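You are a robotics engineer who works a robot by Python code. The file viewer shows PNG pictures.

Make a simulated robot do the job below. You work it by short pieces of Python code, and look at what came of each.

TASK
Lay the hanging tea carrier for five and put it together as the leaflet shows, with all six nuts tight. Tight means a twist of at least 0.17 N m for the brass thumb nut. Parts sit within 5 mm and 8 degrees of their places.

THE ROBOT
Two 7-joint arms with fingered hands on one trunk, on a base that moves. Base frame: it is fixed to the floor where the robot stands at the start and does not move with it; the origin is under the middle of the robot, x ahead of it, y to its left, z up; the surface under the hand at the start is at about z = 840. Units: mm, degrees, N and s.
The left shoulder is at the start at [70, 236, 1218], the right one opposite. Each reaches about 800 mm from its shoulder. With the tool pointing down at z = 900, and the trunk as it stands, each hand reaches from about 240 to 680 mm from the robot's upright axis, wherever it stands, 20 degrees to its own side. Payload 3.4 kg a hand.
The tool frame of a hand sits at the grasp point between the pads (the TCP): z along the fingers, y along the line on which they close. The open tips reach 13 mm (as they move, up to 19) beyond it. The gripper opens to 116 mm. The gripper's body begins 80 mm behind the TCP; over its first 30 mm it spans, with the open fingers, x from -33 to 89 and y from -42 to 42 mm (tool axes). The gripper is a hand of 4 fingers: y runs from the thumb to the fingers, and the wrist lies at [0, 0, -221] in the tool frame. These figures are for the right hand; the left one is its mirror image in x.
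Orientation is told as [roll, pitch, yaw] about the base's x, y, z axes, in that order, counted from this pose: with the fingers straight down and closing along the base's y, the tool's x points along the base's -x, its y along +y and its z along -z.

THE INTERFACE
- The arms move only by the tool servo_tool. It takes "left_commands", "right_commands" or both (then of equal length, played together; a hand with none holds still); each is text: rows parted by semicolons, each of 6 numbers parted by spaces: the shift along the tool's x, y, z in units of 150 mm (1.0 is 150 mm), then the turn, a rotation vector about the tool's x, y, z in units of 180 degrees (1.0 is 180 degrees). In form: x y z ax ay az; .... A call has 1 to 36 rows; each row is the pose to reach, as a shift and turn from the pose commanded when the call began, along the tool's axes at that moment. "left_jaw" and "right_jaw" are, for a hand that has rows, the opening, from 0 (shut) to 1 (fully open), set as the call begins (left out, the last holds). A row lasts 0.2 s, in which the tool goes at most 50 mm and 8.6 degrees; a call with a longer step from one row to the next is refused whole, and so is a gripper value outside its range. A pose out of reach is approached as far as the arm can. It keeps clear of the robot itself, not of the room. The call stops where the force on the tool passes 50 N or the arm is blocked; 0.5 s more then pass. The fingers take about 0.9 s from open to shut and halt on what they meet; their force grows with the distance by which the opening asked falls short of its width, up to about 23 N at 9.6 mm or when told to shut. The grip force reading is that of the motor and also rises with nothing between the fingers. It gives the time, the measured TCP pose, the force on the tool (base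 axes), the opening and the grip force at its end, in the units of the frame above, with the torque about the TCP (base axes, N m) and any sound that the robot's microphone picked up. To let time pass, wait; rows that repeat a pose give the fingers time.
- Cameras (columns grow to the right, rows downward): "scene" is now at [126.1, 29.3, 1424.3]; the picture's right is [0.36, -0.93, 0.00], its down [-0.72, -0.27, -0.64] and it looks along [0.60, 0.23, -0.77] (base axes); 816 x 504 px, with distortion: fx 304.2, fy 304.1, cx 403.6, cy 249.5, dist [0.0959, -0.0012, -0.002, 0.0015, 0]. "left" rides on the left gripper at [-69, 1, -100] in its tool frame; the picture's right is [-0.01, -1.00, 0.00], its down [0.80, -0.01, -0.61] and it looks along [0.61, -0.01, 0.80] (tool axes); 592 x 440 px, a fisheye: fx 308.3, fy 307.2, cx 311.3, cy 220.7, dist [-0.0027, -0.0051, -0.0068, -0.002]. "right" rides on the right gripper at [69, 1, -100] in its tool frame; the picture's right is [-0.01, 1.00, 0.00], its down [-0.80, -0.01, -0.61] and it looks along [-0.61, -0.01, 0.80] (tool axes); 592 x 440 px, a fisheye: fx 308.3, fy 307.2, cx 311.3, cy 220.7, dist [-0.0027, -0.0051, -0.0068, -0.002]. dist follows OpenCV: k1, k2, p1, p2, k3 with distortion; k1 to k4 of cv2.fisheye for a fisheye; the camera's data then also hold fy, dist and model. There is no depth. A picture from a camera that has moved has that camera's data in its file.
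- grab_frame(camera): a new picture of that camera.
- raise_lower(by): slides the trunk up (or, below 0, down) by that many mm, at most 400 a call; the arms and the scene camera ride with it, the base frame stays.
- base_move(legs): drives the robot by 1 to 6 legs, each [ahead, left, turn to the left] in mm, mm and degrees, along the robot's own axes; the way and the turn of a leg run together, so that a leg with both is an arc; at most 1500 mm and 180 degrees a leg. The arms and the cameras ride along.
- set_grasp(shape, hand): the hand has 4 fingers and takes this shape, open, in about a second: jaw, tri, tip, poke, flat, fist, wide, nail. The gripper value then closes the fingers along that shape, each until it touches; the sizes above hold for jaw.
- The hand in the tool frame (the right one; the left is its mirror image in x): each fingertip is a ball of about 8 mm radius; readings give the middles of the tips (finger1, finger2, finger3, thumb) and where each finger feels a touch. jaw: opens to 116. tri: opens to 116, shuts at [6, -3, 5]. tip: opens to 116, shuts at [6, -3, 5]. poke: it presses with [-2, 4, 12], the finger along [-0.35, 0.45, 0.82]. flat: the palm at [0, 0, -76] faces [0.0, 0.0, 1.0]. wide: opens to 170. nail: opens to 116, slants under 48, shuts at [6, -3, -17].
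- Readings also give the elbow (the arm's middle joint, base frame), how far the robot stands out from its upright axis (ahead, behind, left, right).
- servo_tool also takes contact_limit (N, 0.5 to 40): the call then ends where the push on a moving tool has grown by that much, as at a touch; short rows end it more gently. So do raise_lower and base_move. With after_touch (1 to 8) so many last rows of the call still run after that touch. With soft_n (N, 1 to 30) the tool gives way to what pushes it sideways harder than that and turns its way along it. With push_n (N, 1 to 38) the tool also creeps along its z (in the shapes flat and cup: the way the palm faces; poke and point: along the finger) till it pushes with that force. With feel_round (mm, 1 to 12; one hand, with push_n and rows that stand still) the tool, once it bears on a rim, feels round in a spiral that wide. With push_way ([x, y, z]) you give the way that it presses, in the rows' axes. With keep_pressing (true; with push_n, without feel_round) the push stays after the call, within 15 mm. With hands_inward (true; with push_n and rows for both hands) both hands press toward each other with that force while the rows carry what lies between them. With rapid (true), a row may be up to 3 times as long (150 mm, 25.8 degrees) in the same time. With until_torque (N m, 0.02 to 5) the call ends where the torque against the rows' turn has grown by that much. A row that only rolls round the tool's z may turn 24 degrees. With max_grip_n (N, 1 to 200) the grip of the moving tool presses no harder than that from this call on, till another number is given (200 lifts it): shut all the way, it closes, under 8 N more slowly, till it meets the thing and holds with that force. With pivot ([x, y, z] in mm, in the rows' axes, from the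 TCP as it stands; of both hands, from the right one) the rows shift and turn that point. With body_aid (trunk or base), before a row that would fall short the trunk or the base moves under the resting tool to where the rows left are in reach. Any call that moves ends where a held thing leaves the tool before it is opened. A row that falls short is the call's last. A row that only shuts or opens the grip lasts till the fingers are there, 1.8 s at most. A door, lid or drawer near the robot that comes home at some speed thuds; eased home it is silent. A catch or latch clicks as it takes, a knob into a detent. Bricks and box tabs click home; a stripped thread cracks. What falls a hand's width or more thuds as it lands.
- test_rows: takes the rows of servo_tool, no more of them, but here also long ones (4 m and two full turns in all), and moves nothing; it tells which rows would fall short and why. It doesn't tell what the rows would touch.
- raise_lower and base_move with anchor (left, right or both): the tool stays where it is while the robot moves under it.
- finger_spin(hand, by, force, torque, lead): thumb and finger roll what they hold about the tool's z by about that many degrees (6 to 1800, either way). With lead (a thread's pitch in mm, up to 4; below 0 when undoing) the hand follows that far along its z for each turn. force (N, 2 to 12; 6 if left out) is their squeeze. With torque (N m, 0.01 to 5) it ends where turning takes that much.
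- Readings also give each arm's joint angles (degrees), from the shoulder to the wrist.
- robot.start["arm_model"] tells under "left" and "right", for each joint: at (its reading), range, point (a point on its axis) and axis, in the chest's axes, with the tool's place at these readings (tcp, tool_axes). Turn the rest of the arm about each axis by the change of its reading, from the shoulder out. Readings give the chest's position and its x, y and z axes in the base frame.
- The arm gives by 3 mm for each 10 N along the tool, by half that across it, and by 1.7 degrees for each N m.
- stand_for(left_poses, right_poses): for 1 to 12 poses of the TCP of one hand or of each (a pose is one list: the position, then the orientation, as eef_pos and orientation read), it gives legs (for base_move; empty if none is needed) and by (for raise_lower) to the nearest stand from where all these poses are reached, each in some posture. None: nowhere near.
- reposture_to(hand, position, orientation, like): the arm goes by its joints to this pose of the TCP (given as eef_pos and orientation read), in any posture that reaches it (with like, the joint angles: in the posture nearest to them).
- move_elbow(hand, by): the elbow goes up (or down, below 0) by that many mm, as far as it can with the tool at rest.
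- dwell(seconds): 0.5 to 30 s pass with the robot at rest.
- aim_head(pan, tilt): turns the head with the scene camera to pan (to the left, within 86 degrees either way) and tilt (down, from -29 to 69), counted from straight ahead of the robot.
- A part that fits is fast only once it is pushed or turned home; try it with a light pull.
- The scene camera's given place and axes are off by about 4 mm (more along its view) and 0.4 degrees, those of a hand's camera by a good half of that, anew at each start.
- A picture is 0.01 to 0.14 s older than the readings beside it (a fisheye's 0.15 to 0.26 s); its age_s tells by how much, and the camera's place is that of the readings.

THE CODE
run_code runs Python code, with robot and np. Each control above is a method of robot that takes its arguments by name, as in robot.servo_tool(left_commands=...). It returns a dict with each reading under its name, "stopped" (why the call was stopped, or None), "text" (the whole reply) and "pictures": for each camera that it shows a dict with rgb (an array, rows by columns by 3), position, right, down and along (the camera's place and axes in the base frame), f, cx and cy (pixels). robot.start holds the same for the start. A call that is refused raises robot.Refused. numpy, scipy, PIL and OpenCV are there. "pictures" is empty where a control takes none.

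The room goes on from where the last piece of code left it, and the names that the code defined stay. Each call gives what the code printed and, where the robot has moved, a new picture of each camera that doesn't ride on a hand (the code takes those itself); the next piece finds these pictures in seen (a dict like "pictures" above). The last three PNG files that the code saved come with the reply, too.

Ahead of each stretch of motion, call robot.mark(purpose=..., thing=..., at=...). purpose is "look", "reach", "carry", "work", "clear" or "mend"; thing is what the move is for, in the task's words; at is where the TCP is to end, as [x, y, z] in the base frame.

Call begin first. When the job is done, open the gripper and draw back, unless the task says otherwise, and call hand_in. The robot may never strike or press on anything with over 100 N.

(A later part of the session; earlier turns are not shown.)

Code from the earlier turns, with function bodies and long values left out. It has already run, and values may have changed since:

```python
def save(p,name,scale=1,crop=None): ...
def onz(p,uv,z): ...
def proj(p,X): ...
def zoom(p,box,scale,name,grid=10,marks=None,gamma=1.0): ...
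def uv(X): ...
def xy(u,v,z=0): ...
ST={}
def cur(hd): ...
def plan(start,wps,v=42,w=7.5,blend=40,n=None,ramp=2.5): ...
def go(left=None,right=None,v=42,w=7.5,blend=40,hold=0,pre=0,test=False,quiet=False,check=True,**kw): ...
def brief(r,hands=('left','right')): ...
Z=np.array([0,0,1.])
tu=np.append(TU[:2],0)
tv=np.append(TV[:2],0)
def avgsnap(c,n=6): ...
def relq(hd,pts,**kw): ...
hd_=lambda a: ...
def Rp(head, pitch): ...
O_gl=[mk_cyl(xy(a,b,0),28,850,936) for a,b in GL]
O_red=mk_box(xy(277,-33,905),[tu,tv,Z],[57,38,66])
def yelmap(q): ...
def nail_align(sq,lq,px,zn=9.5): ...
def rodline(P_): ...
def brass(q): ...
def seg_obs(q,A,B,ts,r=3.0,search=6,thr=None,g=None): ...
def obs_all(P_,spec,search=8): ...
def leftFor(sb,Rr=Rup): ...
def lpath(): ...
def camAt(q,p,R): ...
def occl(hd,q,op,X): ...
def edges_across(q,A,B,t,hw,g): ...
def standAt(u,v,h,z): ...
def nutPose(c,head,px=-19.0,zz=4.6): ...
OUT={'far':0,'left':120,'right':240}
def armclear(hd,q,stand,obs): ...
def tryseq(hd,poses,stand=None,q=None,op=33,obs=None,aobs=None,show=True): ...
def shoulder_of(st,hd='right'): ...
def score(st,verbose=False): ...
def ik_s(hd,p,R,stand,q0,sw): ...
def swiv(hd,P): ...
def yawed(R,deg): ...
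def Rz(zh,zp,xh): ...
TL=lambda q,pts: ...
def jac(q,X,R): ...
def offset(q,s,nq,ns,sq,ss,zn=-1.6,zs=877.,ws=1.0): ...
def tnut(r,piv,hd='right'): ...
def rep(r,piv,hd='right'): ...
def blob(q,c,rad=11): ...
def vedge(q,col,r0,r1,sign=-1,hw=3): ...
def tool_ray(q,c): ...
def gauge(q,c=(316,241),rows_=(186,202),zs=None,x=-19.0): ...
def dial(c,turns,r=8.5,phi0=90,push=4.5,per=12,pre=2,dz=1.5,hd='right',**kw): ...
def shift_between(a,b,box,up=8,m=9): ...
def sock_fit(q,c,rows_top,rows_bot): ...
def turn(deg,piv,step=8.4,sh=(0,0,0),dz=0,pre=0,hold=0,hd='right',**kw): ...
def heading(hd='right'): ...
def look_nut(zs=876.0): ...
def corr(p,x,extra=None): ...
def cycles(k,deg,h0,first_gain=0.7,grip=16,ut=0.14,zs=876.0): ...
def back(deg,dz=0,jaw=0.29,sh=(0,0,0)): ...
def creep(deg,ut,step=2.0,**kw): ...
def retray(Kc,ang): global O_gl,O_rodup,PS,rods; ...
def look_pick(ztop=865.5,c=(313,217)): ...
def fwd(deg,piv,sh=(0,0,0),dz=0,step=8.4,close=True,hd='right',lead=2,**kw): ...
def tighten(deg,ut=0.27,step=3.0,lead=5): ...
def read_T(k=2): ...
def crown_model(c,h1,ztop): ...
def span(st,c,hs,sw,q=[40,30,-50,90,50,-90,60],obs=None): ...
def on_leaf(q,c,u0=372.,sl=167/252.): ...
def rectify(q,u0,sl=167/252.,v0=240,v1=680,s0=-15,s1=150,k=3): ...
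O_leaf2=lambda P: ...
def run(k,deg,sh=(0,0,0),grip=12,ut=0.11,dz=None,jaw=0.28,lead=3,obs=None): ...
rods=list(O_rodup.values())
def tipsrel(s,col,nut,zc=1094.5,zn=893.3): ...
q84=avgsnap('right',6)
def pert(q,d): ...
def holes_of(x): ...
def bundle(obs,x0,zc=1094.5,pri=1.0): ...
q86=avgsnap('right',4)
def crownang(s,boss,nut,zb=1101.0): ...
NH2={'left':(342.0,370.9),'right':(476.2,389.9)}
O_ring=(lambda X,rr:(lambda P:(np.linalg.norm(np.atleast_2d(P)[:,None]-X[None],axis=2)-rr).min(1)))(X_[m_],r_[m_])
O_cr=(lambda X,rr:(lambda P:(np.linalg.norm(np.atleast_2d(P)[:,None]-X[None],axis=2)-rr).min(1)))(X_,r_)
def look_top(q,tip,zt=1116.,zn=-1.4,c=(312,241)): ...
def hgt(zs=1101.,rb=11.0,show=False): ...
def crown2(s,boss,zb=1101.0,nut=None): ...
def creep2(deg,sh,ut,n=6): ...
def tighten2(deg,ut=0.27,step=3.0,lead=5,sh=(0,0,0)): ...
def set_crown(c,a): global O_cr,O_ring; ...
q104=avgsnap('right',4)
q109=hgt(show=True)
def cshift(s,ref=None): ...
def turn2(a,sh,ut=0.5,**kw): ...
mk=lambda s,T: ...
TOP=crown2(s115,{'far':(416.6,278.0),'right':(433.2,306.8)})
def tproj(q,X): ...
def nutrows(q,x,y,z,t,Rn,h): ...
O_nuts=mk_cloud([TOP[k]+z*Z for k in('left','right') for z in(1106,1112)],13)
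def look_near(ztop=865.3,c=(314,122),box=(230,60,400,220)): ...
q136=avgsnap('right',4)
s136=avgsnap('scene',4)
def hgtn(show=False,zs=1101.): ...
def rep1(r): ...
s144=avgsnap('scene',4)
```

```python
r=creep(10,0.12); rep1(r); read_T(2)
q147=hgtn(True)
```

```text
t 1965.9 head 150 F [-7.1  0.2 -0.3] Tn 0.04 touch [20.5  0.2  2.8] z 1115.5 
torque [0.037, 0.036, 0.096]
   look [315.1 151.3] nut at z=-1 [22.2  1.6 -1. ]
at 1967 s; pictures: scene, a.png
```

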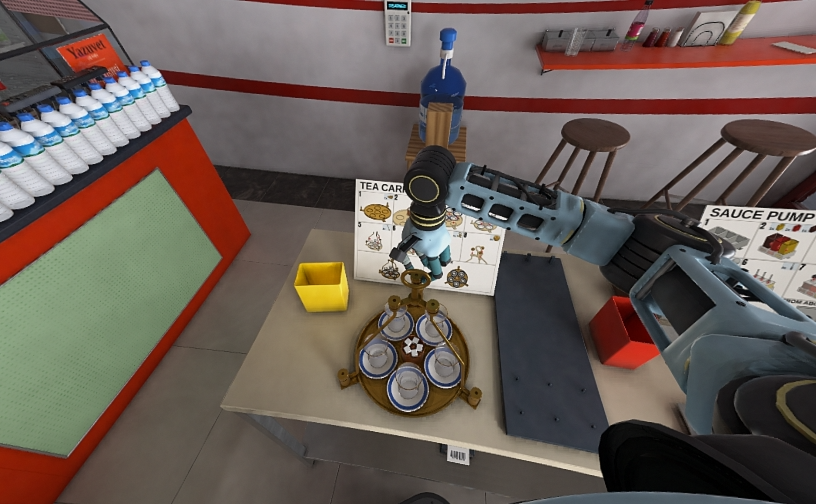

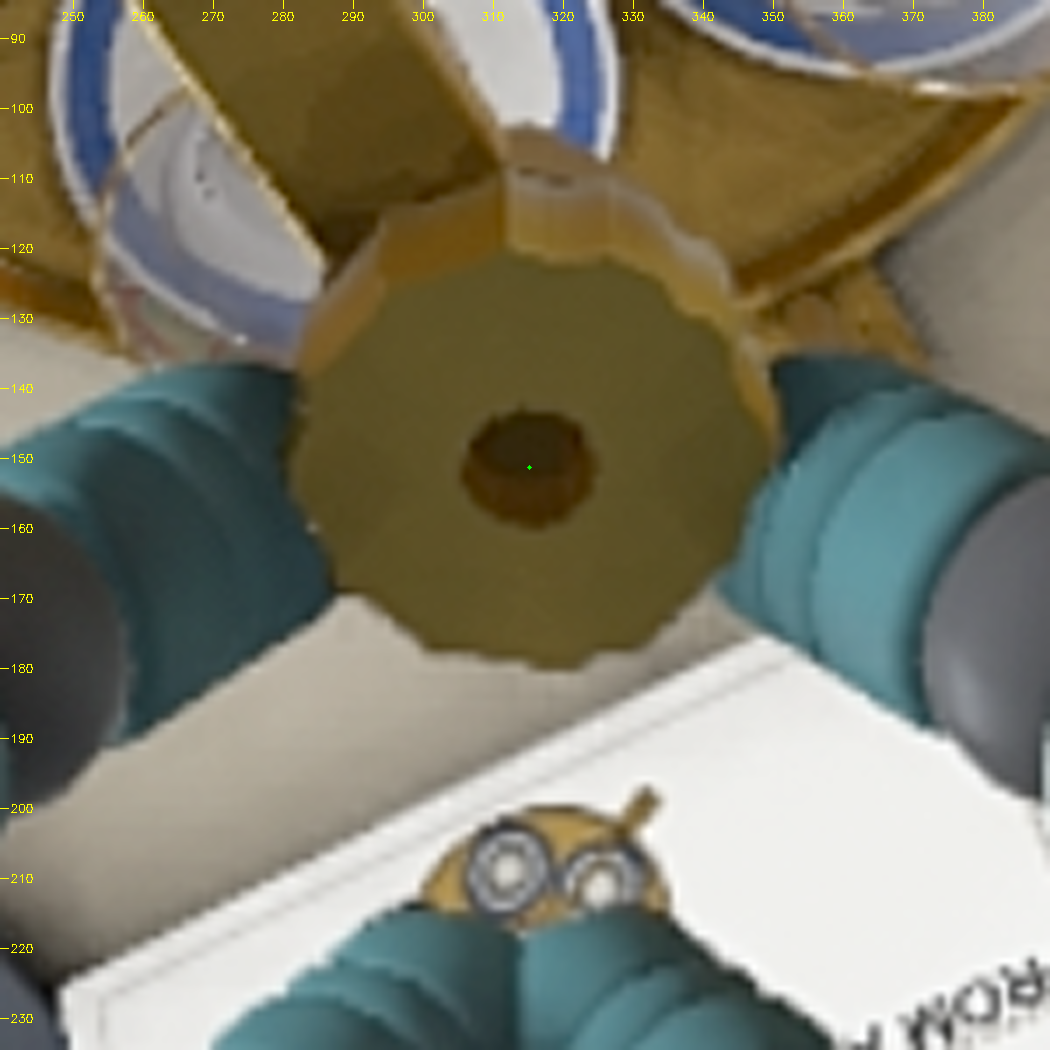

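```python
s147=avgsnap('scene',4); print(shift_between(s136,s147,(460,380,485,408)),shift_between(s136,s147,(335,362,360,390)),shift_between(s136,s147,(500,400,620,445)))
NR=onz(s147,blob(s147,NH2['right'],2),893.3); print(np.round(uv(NR),1))
p,R=cur('right'); HR=255
NRb=np.array(xy(85.3,309.8,888.0))
q=ST['right_joint angles']
wpsC=[(p+30*Z+8*hd_(0),Rp(165,0)),(p+50*Z+70*hd_(300),Rp(185,0)),(np.array(xy(150,265,1080)),Rp(235,0)),nutPose(NRb+60*Z+10*hd_(240),HR),nutPose(NRb+18*Z,HR)]
pl=plan((p,R),wpsC,v=42,w=8,blend=25); print(len(pl))
q=tryseq('right',pl,op=32,obs=[O_ring,O_nuts]+rods+O_gl,aobs=[O_cr]+rods)
for h in (255,240,225):
    q=tryseq('right',[nutPose(NRb,h)],q=q,op=32,obs=[O_cr]+rods+O_gl,aobs=[O_cr]+rods)
```

```text
(array([-0.2,  0.4]), 0.98) (array([-0.4,  0.4]), 0.98) (array([-0.1,  0.1]), 1.0)
[ 85.7 309.4 893.3]
18
[ 231.  447. 1119.] [  61   44  -63  101   70 -100   17] 0.0 hand [12, 30, 8, 68, 34, 192, 177, 169, 169, 185] arm [116, 175, 195, 176] elb [ 145.  159. 1298.]
[ 233.  447. 1128.] [  62   44  -62  101   71 -101   12] 0.0 hand [19, 36, 9, 72, 41, 202, 186, 178, 178, 194] arm [124, 184, 204, 184] elb [ 147.  159. 1303.]
[ 239.  443. 1142.] [  64   45  -62  100   73 -102    4] 0.0 hand [32, 47, 16, 77, 52, 220, 201, 193, 193, 210] arm [139, 199, 220, 198] elb [ 149.  157. 1310.]
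[ 247.  427. 1152.] [  64   47  -61  101   75 -102   -6] 0.0 hand [50, 63, 27, 89, 66, 235, 210, 203, 205, 225] arm [154, 212, 235, 211] elb [ 148.  145. 1317.]
[ 257.  403. 1160.] [  65   51  -60  102   76 -102  -16] 0.0 hand [54, 77, 48, 109, 81, 246, 220, 210, 217, 242] arm [171, 227, 252, 226] elb [ 144.  126. 1324.]
[ 256.  380. 1159.] [  64   56  -60  105   78 -101  -25] 0.0 hand [51, 75, 65, 121, 79, 248, 219, 209, 225, 251] arm [178, 232, 259, 233] elb [ 136.  104. 1328.]
[ 242.  362. 1148.] [ 61  61 -60 110  79 -99 -32] 0.0 hand [41, 64, 75, 117, 67, 235, 204, 199, 220, 248] arm [170, 226, 252, 225] elb [ 126.   83. 1330.]
[ 224.  343. 1135.] [ 58  67 -61 116  79 -95 -39] 0.0 hand [45, 57, 77, 119, 61, 223, 188, 186, 215, 246] arm [162, 220, 245, 213] elb [ 112.   60. 1335.]
[ 206.  324. 1122.] [ 55  72 -61 121  79 -91 -46] 0.0 hand [52, 59, 86, 122, 62, 213, 174, 176, 215, 241] arm [157, 218, 240, 203] elb [  98.   39. 1342.]
[ 188.  305. 1108.] [ 53  78 -63 126  78 -87 -54] 0.0 hand [67, 56, 105, 129, 60, 207, 163, 170, 220, 240] arm [157, 218, 238, 196] elb [  82.   21. 1353.]
[ 170.  286. 1095.] [ 50  83 -65 130  77 -82 -61] 0.0 hand [92, 67, 130, 144, 74, 198, 150, 171, 229, 243] arm [160, 222, 239, 192] elb [  66.    4. 1365.]
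[ 153.  271. 1081.] [ 48  88 -67 134  75 -77 -68] 0.0 hand [117, 85, 153, 159, 89, 192, 140, 174, 238, 247] arm [163, 225, 239, 189] elb [  53.   -7. 1376.]
[ 132.  269. 1049.] [ 44  88 -71 135  69 -73 -71] 0.0 hand [119, 97, 157, 166, 70, 168, 114, 161, 233, 235] arm [151, 212, 222, 168] elb [  52.   -7. 1371.]
[ 111.  274. 1014.] [ 40  84 -75 135  60 -70 -71] 0.0 hand [124, 91, 156, 163, 46, 142, 88, 145, 226, 221] arm [137, 196, 201, 144] elb [  57.   -1. 1354.]
[ 91. 279. 979.] [ 36  80 -79 133  52 -67 -72] 0.0 hand [129, 94, 164, 161, 42, 125, 67, 139, 219, 214] arm [131, 187, 185, 127] elb [  62.    7. 1334.]
[ 78. 285. 943.] [ 33  75 -82 129  46 -65 -73] 0.0 hand [126, 103, 173, 164, 34, 116, 54, 131, 211, 207] arm [114, 179, 173, 113] elb [  66.   18. 1311.]
[ 79. 290. 919.] [ 32  71 -83 124  44 -63 -73] 0.0 hand [122, 92, 167, 161, 24, 108, 47, 120, 202, 193] arm [101, 169, 163, 103] elb [  68.   28. 1295.]
[ 80. 291. 911.] [ 32  70 -83 122  43 -63 -73] 0.0 hand [121, 89, 164, 157, 18, 105, 44, 117, 200, 189] arm [97, 166, 159, 99] elb [  69.   31. 1290.]
[ 80. 291. 893.] [ 31  67 -84 119  42 -61 -73] 0.0 hand [92, 162, 155, 11, 100, 42, 117, 199, 185] arm [94, 164, 157, 92] elb [  69.   37. 1281.]
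[ 76. 293. 893.] [ 28  67 -82 119  41 -62 -58] 0.0 hand [92, 163, 155, 10, 93, 48, 128, 198, 185] arm [94, 165, 157, 92] elb [  66.   36. 1277.]
[ 72. 296. 893.] [ 26  66 -80 120  40 -63 -43] 0.0 hand [92, 163, 153, 10, 81, 48, 131, 198, 178] arm [94, 165, 155, 92] elb [  63.   36. 1273.]
at 1967 s; pictures: none, as the robot has not moved
```

```python
robot.mark(purpose='reach',thing='right lower nut (check that it is still tight)',at=[float(x) for x in nutPose(NRb,HR)[0]])
r=go(right=wpsC,v=42,w=8,blend=25,pre=2,right_jaw=0.28)
q148,n_=look_pick(893.3,c=(313,212))
s148=avgsnap('scene',4); zoom(s148,(380,255,445,322),14,'a.png',gamma=0.7,marks=mk(s148,TOP))
```

```text
right pos [364.9, 350.3, 911.3] rpy [0.2, -0.3, 83.5] F [-0.1, -0.2, 0.6] T [-0.01, -0.03, 0.01] w 32.5 gf 0.0 q [31, 70, -83, 123, 44, -62, -74]
  t 1974.0 chest z 1389.6 []
[307.  207.3] nut [-15.5  -2.1  18.1] [ 84.6 309.3 893.3]
at 1974 s; pictures: scene, b.png, a.png
```

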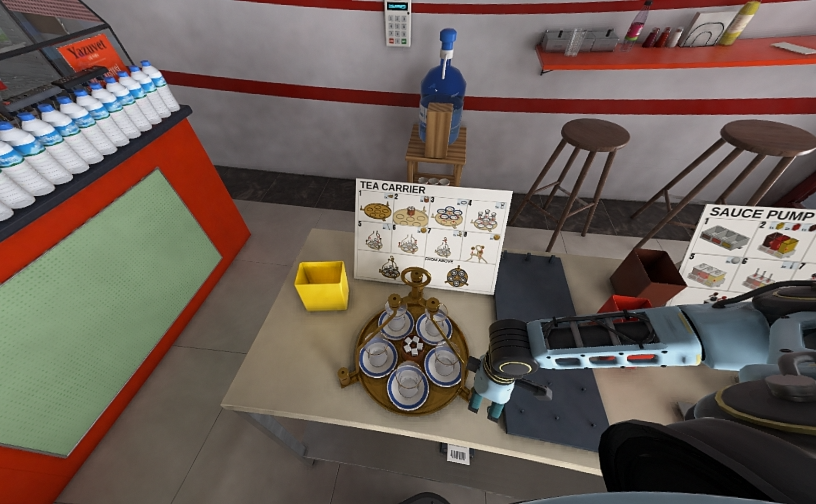

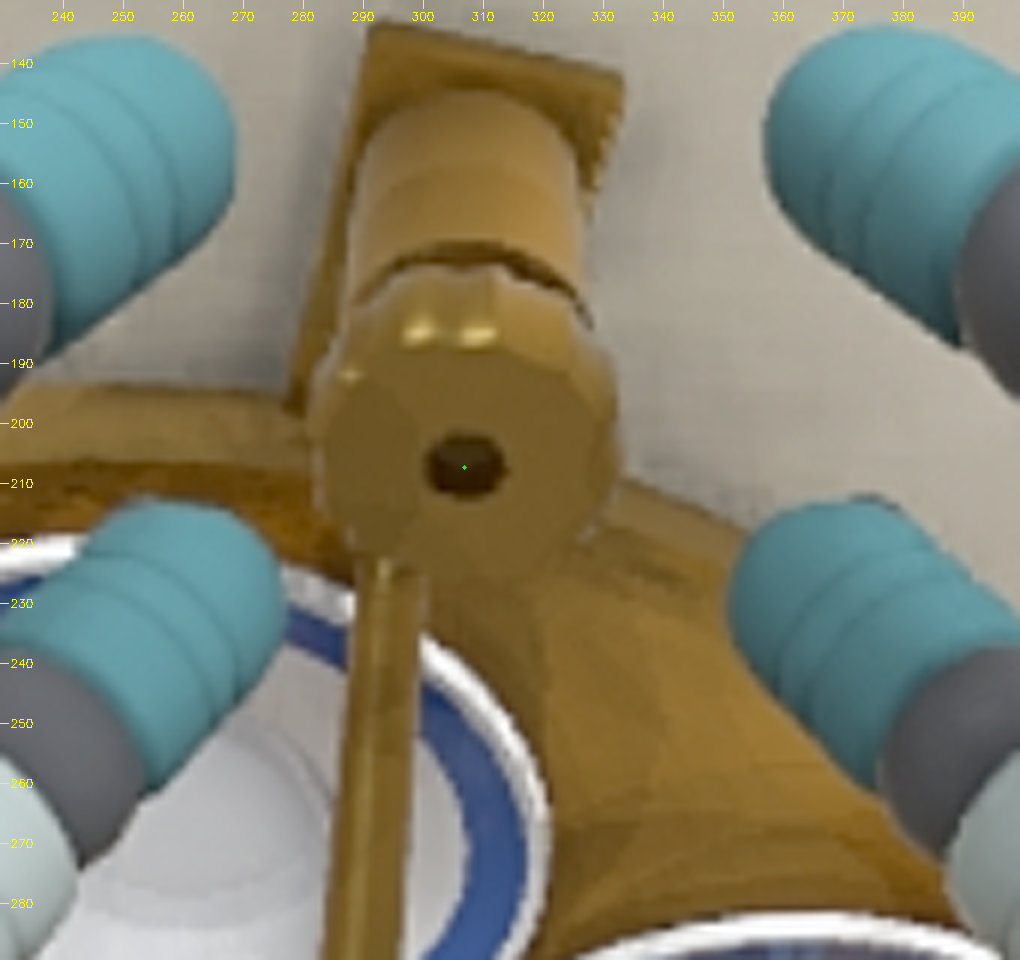

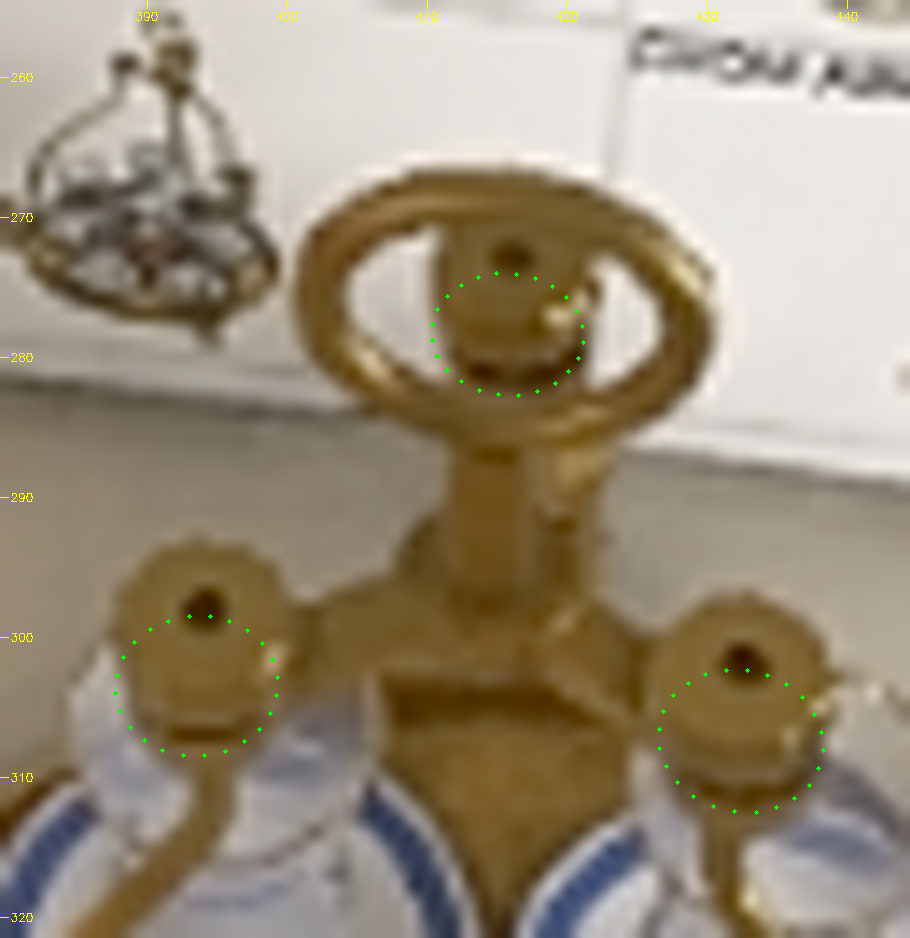

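```python
dx,dy=n_[0]+19.1,n_[1]-1.1; dz=n_[2]+0.8
r=relq('right',[(dx*a,dy*a,dz*b) for a,b in((0.7,0.15),(1,0.4),(1,0.7),(1,0.9),(1,1))],contact_limit=3); brief(r,('right',))
q149,n_=look_pick(893.3,c=(314,240))
```

```text
right pos [368.3, 345.8, 892.0] rpy [0.2, -0.3, 83.5] F [-0.5, 0.0, 1.5] T [-0.02, -0.02, -0.04] w 32.5 gf 0.1 q [30, 69, -84, 119, 43, -60, -74]
  t 1975.4 chest z 1389.6 []
[314.4 236.3] nut [-17.2   1.1  -1.2] [ 84.6 306.7 893.3]
at 1975 s; pictures: scene, b.png
```

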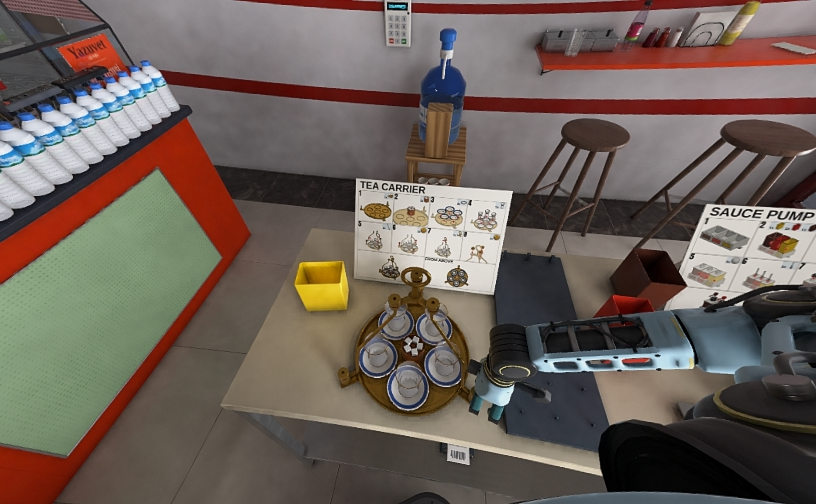

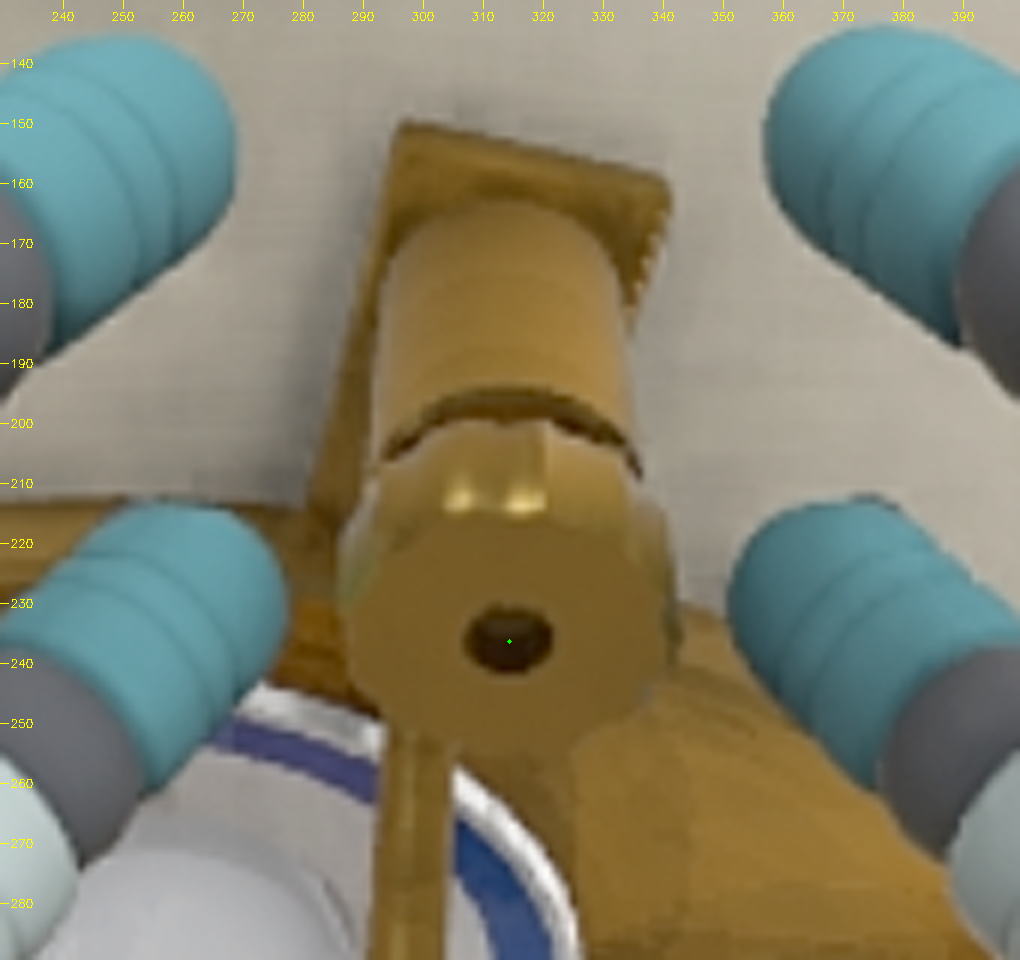

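```python
robot.mark(purpose='work',thing='right lower nut (test its tightness)',at=[float(x) for x in ST['right_eef_pos']])
piv=np.array([-19.1,0.2]); h0=heading()
r=tighten2(26,ut=0.27,step=2.0,sh=(1.2,0,1.0)); print('turned',h0-heading(),ST['right_touch']); read_T(1)
q150,n_=look_pick(893.3,c=(314,240))
```

```text
t 1980.4 head 234 F [-1.3 -3.5  1.3] Tn 0.25 touch [-18.9   0.2   4.4] z 890.7 ['stopped in row 18 (right hand): the torque grew by the amount asked; the commanded pose is now the measured one']
turned 20.899999999999977 [None, [-19.6, 12.0, 4.5], [-18.2, -11.6, 4.4], None]
torque [0.247, 0.214]
[315.2 243.6] nut [-20.1   1.5  -2.6] [ 84.9 309.  893.3]
at 1982 s; pictures: scene, b.png
```

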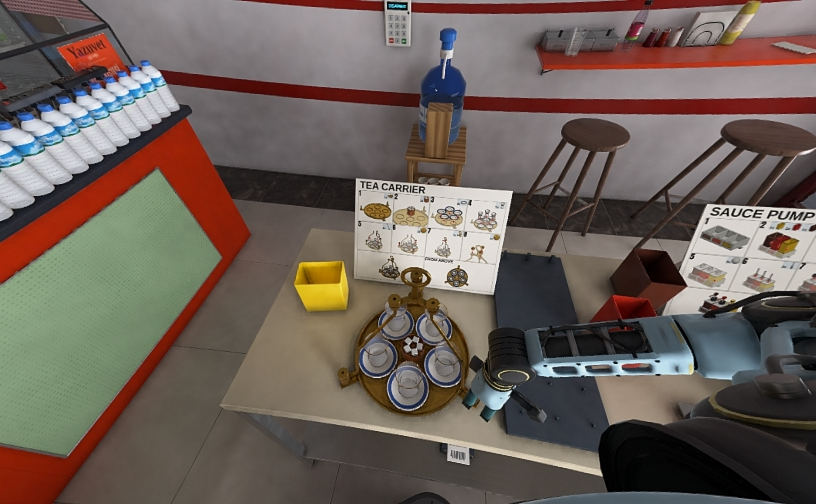

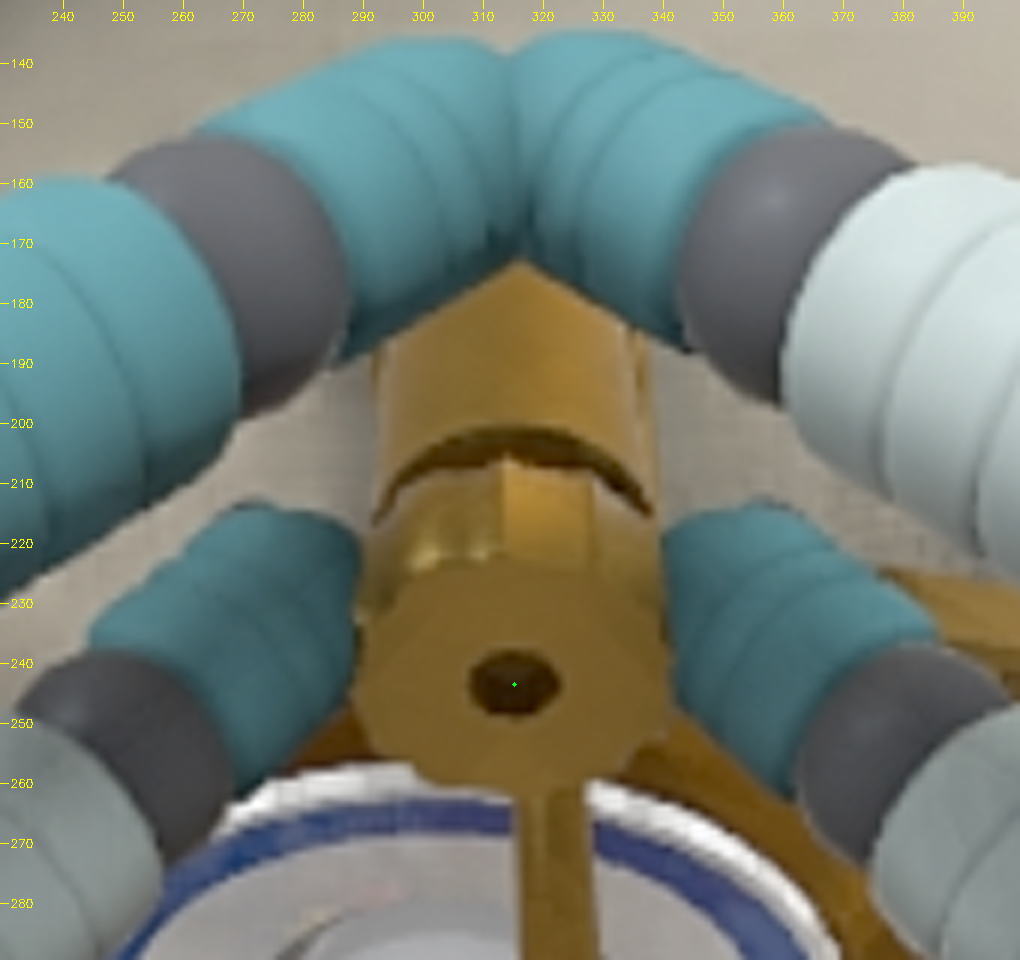

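```python
p,R=cur('right')
pe=np.array(xy(75,150,1040))
wpsE=[(p+30*Z+4*hd_(240),R),(p+70*Z+45*hd_(255),R),(pe,Rp(234,0))]
pl=plan((p,R),wpsE,v=40,w=8,blend=18); q=tryseq('right',pl,op=42,obs=rods+O_gl+[O_red],aobs=[O_cr,O_red]+rods)
robot.mark(purpose='clear',thing='finished tea carrier',at=[float(x) for x in pe])
r=go(right=wpsE,v=40,w=8,blend=18,pre=2,right_jaw=0.42)
s151=avgsnap('scene',6); q151=avgsnap('right',4); l151=avgsnap('left',4)
zoom(s151,(325,255,495,425),6,'a.png',gamma=0.8); save(q151,'b.png',2)
```

```text
[ 74. 291. 898.] [ 27  69 -80 121  42 -62 -54] 0.0 hand [166, 158, 14, 91, 54, 135, 202, 188, 256] arm [98, 270, 168, 160, 98] elb [  62.   32. 1281.]
[ 72. 286. 920.] [ 28  72 -79 126  44 -63 -53] 0.0 hand [175, 167, 29, 100, 66, 142, 213, 196, 252] arm [108, 282, 177, 169, 110] elb [  60.   23. 1296.]
[ 66. 261. 948.] [ 28  81 -79 133  45 -62 -54] 0.0 hand [195, 191, 61, 132, 89, 169, 245, 225, 234] arm [141, 297, 206, 200, 140] elb [  51.    2. 1331.]
[ 65. 233. 973.] [ 28  91 -79 138  48 -58 -57] 0.0 hand [216, 215, 86, 165, 115, 194, 275, 257, 215] arm [175, 306, 236, 233, 173] elb [  36.  -15. 1371.]
[ 68. 203. 997.] [ 29 101 -78 141  53 -53 -62] 0.0 hand [239, 243, 113, 198, 143, 221, 300, 288, 196] arm [209, 305, 265, 266, 206] elb [  17.  -26. 1413.]
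[  72.  174. 1021.] [ 29 111 -78 143  60 -48 -69] 0.0 hand [265, 271, 143, 233, 175, 249, 328, 320, 183] arm [242, 306, 297, 300, 240] elb [  -8.  -30. 1455.]
[  74.  156. 1035.] [ 30 117 -78 144  65 -45 -75] 0.0 hand [281, 287, 163, 254, 195, 265, 345, 340, 178] arm [261, 309, 316, 321, 261] elb [ -25.  -29. 1478.]
[  75.  150. 1040.] [ 30 119 -78 144  67 -44 -77] 0.2 hand [286, 292, 169, 261, 202, 271, 351, 346, 176] arm [267, 310, 323, 328, 268] elb [ -30.  -28. 1486.]
right pos [382.8, 206.0, 1039.5] rpy [0.2, -0.3, 62.5] F [-0.3, -0.3, 0.2] T [-0.01, -0.02, 0.0] w 48.7 gf 0.1 q [30, 119, -78, 144, 67, -43, -78]
  t 1985.1 chest z 1392.5 []
at 1985 s; pictures: scene, a.png, b.png
```

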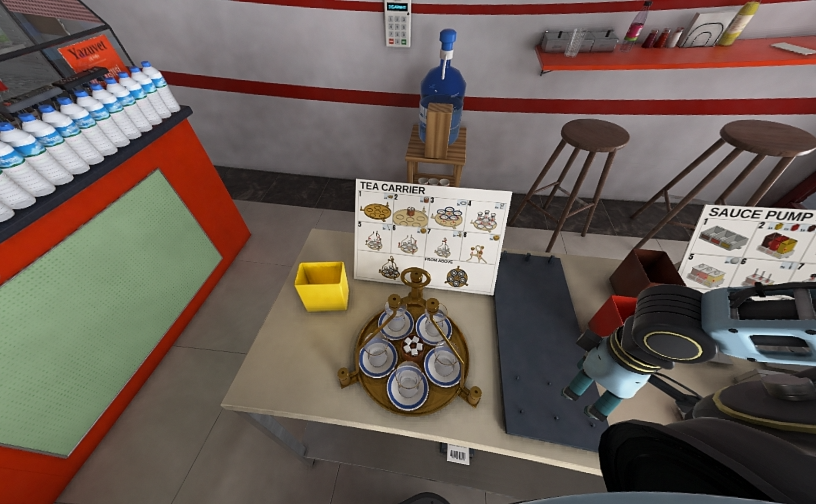

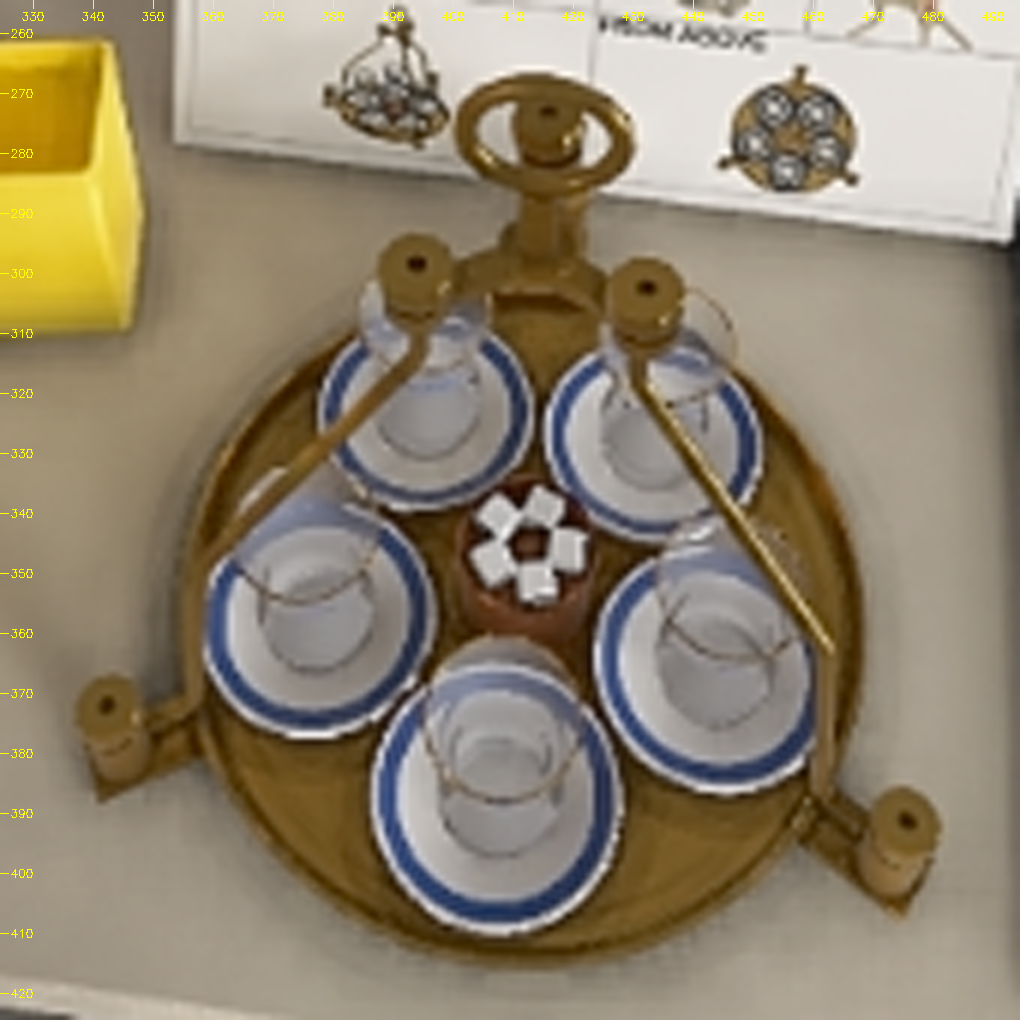

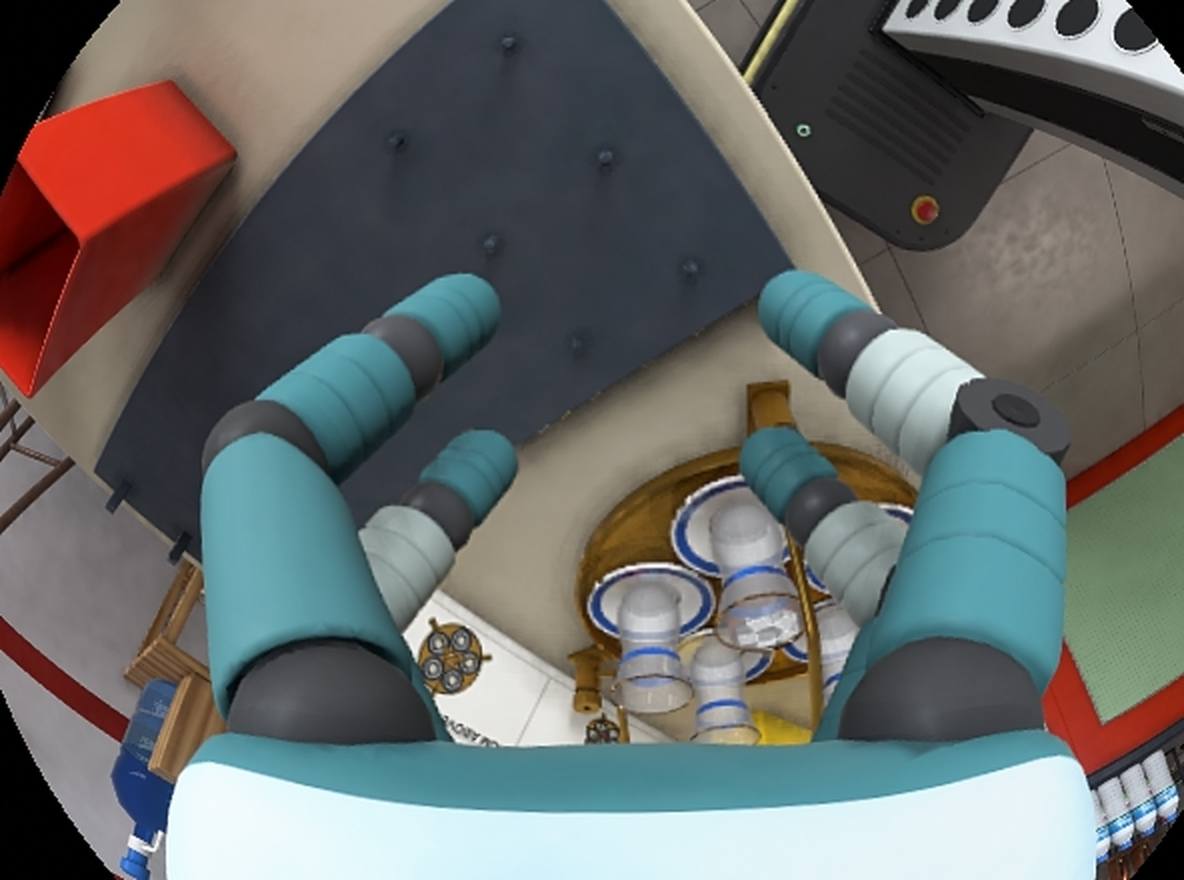

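```python
from scipy.ndimage import map_coordinates
s=s151
tn={k:blob(s,c,2) for k,c in (('far',(415.5,273)),('left',(393.7,298)),('right',(432.2,302)))}
Nn={k:uv(onz(s,blob(s,NH2[k],2),893.3)) for k in NH2}; d=Nn['left']-Nn['right']; a0=np.degrees(np.arctan2(d[1],d[0]))-90
K_=(Nn['left']+Nn['right'])[:2]/2+np.linalg.norm(d[:2])/(2*np.sqrt(3))*np.array([np.cos(np.radians(a0)),np.sin(np.radians(a0))]); print('tray',np.round(K_,1),round(a0,2))
Tn={k:uv(onz(s,tn[k],1117.0))[:2] for k in tn}; Kc=np.mean(list(Tn.values()),0)
print('top nuts centre - tray',np.round(Kc-K_,1),[ (k,round(float(np.linalg.norm(Tn[k]-Kc)),1),round(float((np.degrees(np.arctan2(*(Tn[k]-Kc)[::-1]))-OUT[k]-a0+180)%360-180),1)) for k in Tn])
def ringfit(q,c0,z,r0,chan,rs=4.0):
    im=np.asarray(q['rgb']).astype(float); f=chan(im); b=np.radians(np.arange(0,360,3))
    def sc(x):
        P=np.array(xy(x[0],x[1],z))+x[2]*(np.cos(b)[:,None]*tu+np.sin(b)[:,None]*tv); px=proj(q,P); return map_coordinates(f,[px[:,1],px[:,0]],order=1,mode='nearest').mean()
    best=max(((sc((c0[0]+i,c0[1]+j,r0+k)),i,j,k) for i in np.arange(-5,5.1,1) for j in np.arange(-5,5.1,1) for k in np.arange(-rs,rs+.1,1)))
    from scipy.optimize import minimize
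    o=minimize(lambda x:-sc(x),[c0[0]+best[1],c0[1]+best[2],r0+best[3]],method='Nelder-Mead',options={'initial_simplex':np.array([c0[0]+best[1],c0[1]+best[2],r0+best[3]])+np.r_[np.zeros((1,3)),0.6*np.eye(3)]}); return o.x,-o.fun
from scipy.ndimage import gaussian_filter as gf
blue=lambda im:np.clip(im[...,2]-im[...,0],0,None)
gold=lambda im:(lambda g:np.clip(g-gf(g,2.0),-8,12))(im[...,0]-im[...,2])
mks=[]; Sx=[];Gx=[]
for i in range(5):
    a=np.radians(180+72*i+a0); c=K_+86*np.array([np.cos(a),np.sin(a)])
    x,v=ringfit(s,c,858,40,blue); g,v2=ringfit(s,c,936,26,gold,3); Sx.append(x);Gx.append(g)
    print(i,'saucer',np.round(x,1),round(v),'r from tray %.1f'%np.linalg.norm(x[:2]-K_),'off',np.round(x[:2]-c,1),'glass',np.round(g,1),round(v2,1),'glass-saucer',np.round(g[:2]-x[:2],1))
    mks+=[proj(s,np.array(xy(g[0],g[1],936))+g[2]*hd_(b))[0] for b in range(0,360,15)]
zoom(s,(345,290,475,415),8,'a.png',gamma=0.8,marks=mks);
```

```text
tray [170.1 459.1] 0.55
top nuts centre - tray [1.9 0.3] [('far', 43.2, 1.4), ('left', 41.8, 2.0), ('right', 42.1, -0.0)]
0 saucer [ 84.4 458.8  41.7] 40 r from tray 85.7 off [0.3 0.5] glass [ 84.8 457.1  28.4] 7.0 glass-saucer [ 0.5 -1.7]
1 saucer [144.7 379.2  41.2] 29 r from tray 83.9 off [0.4 2.1] glass [139.9 381.6  24. ] 4.1 glass-saucer [-4.8  2.4]
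2 saucer [240.9 409.9  41.6] 23 r from tray 86.2 off [0.7 0.6] glass [241.2 403.4  22.1] 4.5 glass-saucer [ 0.3 -6.5]
3 saucer [239.8 511.4  41.7] 14 r from tray 87.1 off [0.6 1.1] glass [243.3 511.6  28.6] 4.4 glass-saucer [3.5 0.2]
4 saucer [141.7 540.7  41.7] 30 r from tray 86.4 off [-1.  0.] glass [138.9 538.1  24.9] 5.1 glass-saucer [-2.8 -2.6]
at 1985 s; pictures: a.png
```

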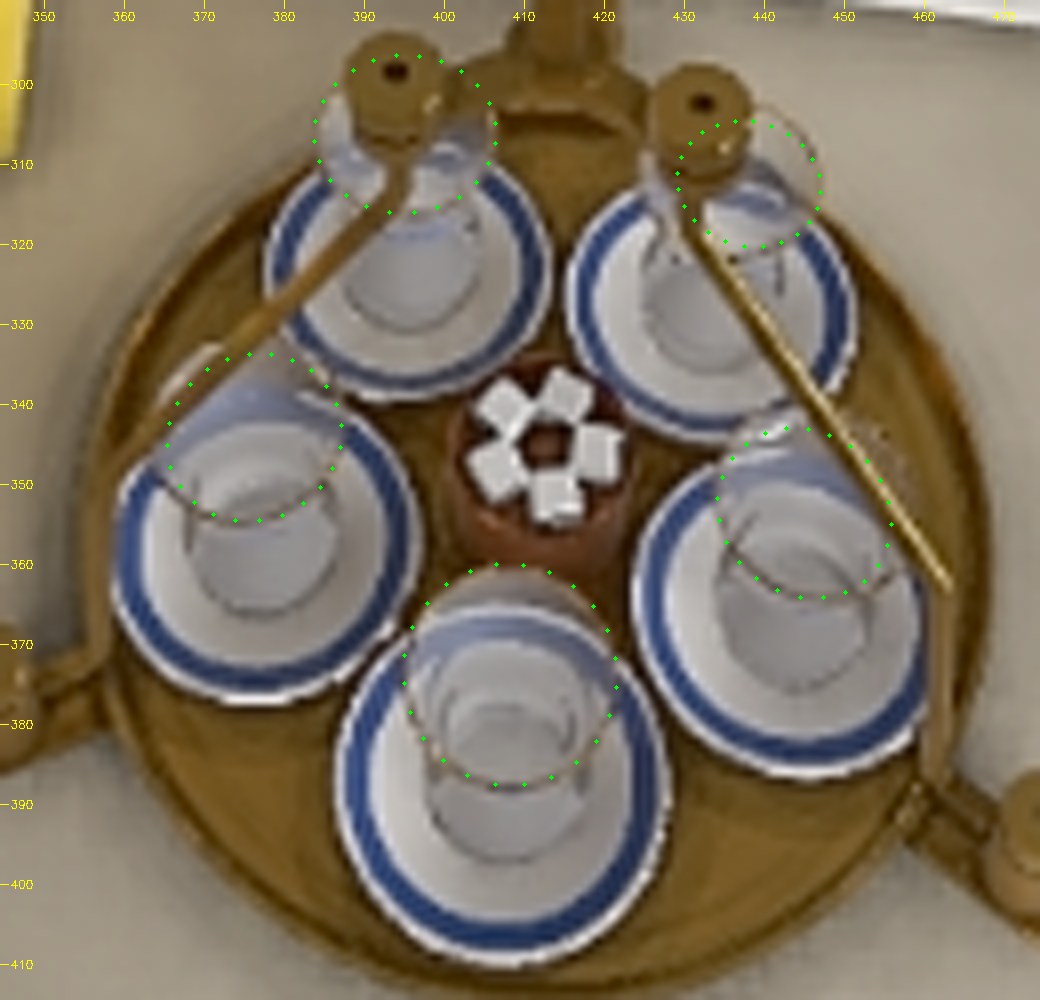

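```python
def ringfit2(q,c0,z,r0,chan,span=6):
    f=chan(np.asarray(q['rgb']).astype(float)); b=np.radians(np.arange(0,360,3)); ring=r0*(np.cos(b)[:,None]*tu+np.sin(b)[:,None]*tv)
    def sc(x):
        px=proj(q,np.array(xy(x[0],x[1],z))+ring); return map_coordinates(f,[px[:,1],px[:,0]],order=1,mode='nearest').mean()
    g=np.arange(-span,span+.1,0.5); v,i,j=max((sc((c0[0]+i,c0[1]+j)),i,j) for i in g for j in g); return np.array([c0[0]+i,c0[1]+j]),v
gold2=lambda im:(lambda g:np.clip(g-gf(g,2.0),-5,9))(im[...,0]-im[...,2])
for nm,q in (('s151',s151),('q84',q84),('q104',q104),('q86',q86),('q109',q109),('q136',q136)):
    out=[]; mks=[]
    for i in range(5):
        a=np.radians(180+72*i+a0); c=K_+86*np.array([np.cos(a),np.sin(a)])
        x,v=ringfit2(q,c,858,41.6,blue); g,v2=ringfit2(q,x,936,28.4,gold2)
        out.append('%d:%s(%.0f,%.1f)'%(i,np.round(g-x,1),v,v2)); mks+=[proj(q,np.array(xy(g[0],g[1],936))+28.4*hd_(b))[0] for b in range(0,360,15)]
    print(nm,' '.join(out))
    if nm=='s151': zoom(q,(345,290,475,415),8,'a.png',gamma=0.8,marks=mks)
    if nm=='q104': zoom(q,(200,0,430,180),4,'b.png',gamma=0.8,marks=mks)
    if nm=='q136': zoom(q,(200,0,430,150),4,'c.png',gamma=0.8,marks=mks)
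```

```text
s151 0:[ 0. -2.](40,6.1) 1:[ 0. -3.](29,3.6) 2:[4.  1.5](23,3.4) 3:[3.5 0.5](14,4.2) 4:[0.  2.5](30,4.0)
q84 0:[ 0. -1.](27,5.7) 1:[5.5 3.5](37,4.5) 2:[ 3.  -0.5](49,7.5) 3:[3. 0.](35,5.0) 4:[-6.  6.](34,1.5)
q104 0:[ 1.5 -2. ](32,5.0) 1:[-2.  -1.5](30,2.8) 2:[ 3. -1.](48,4.6) 3:[ 3.  -0.5](36,7.7) 4:[-0.5  0. ](24,4.5)
q86 0:[ 0.  -1.5](30,6.7) 1:[-2. -1.](43,4.4) 2:[ 2.5 -1. ](47,7.9) 3:[2.5 0.5](35,5.1) 4:[-6.  -0.5](35,2.0)
q109 0:[-0.5 -2. ](61,8.0) 1:[-0.5 -0.5](55,6.4) 2:[ 3.  -0.5](44,2.8) 3:[3.5 0. ](36,3.7) 4:[1. 1.](38,6.9)
q136 0:[ 6. -6.](0,0.4) 1:[5. 6.](38,2.9) 2:[2.5 0.5](54,7.6) 3:[ 3.5 -1.5](25,5.9) 4:[-1. -1.](20,1.4)
at 1985 s; pictures: a.png, b.png, c.png
```

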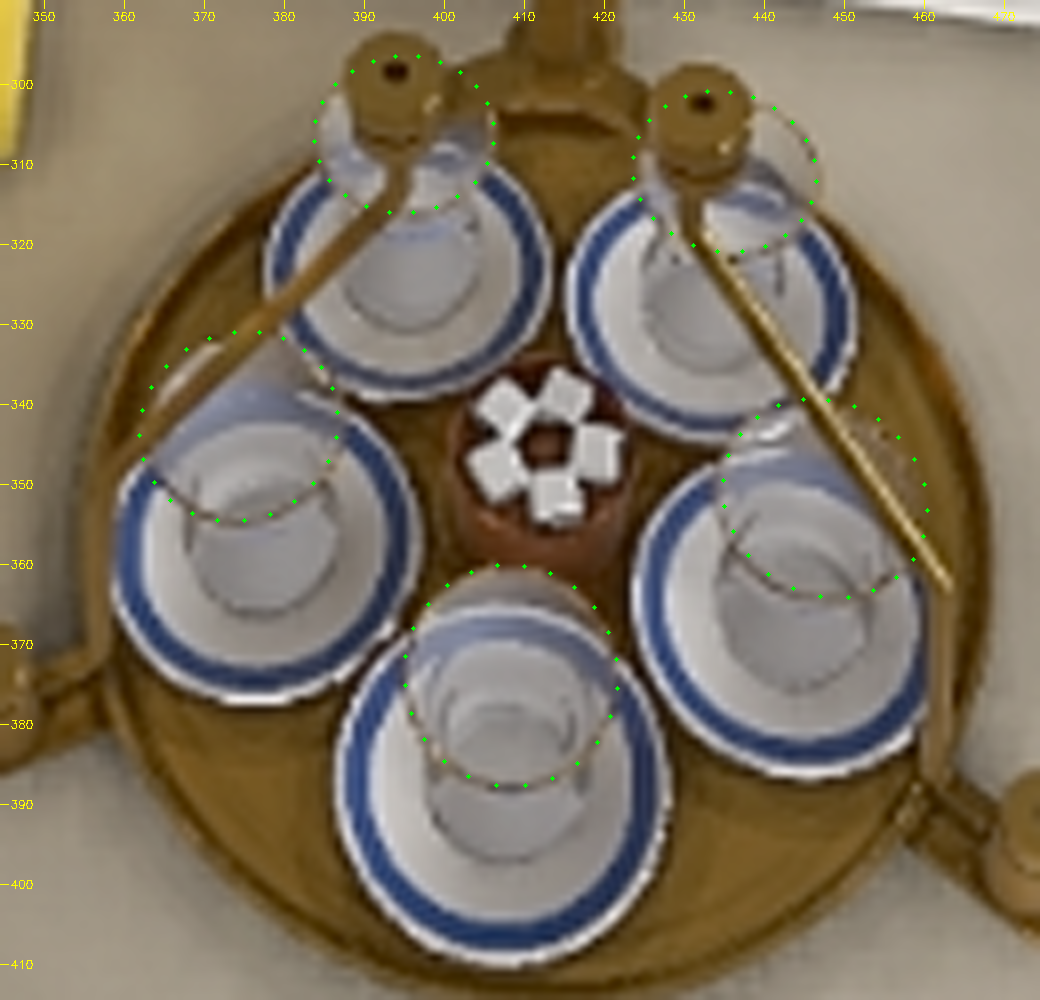

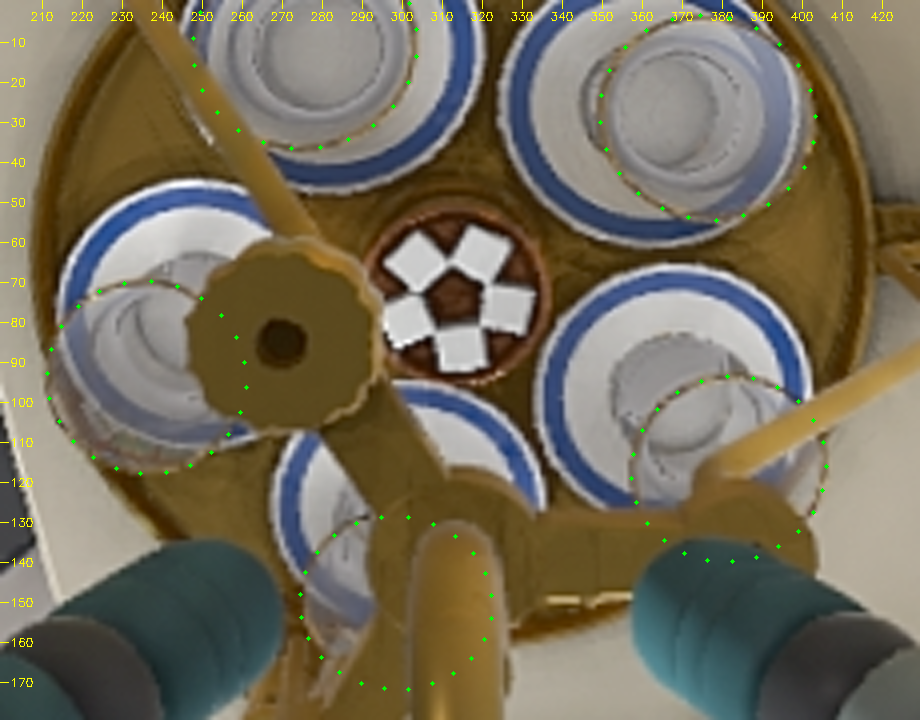

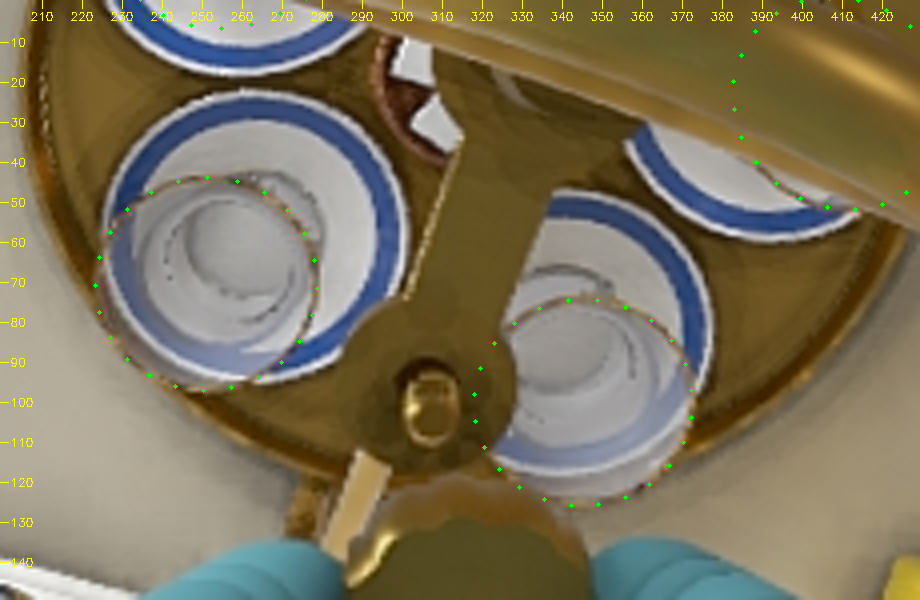

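Request:
hand_in()

```text
Handed in.
```

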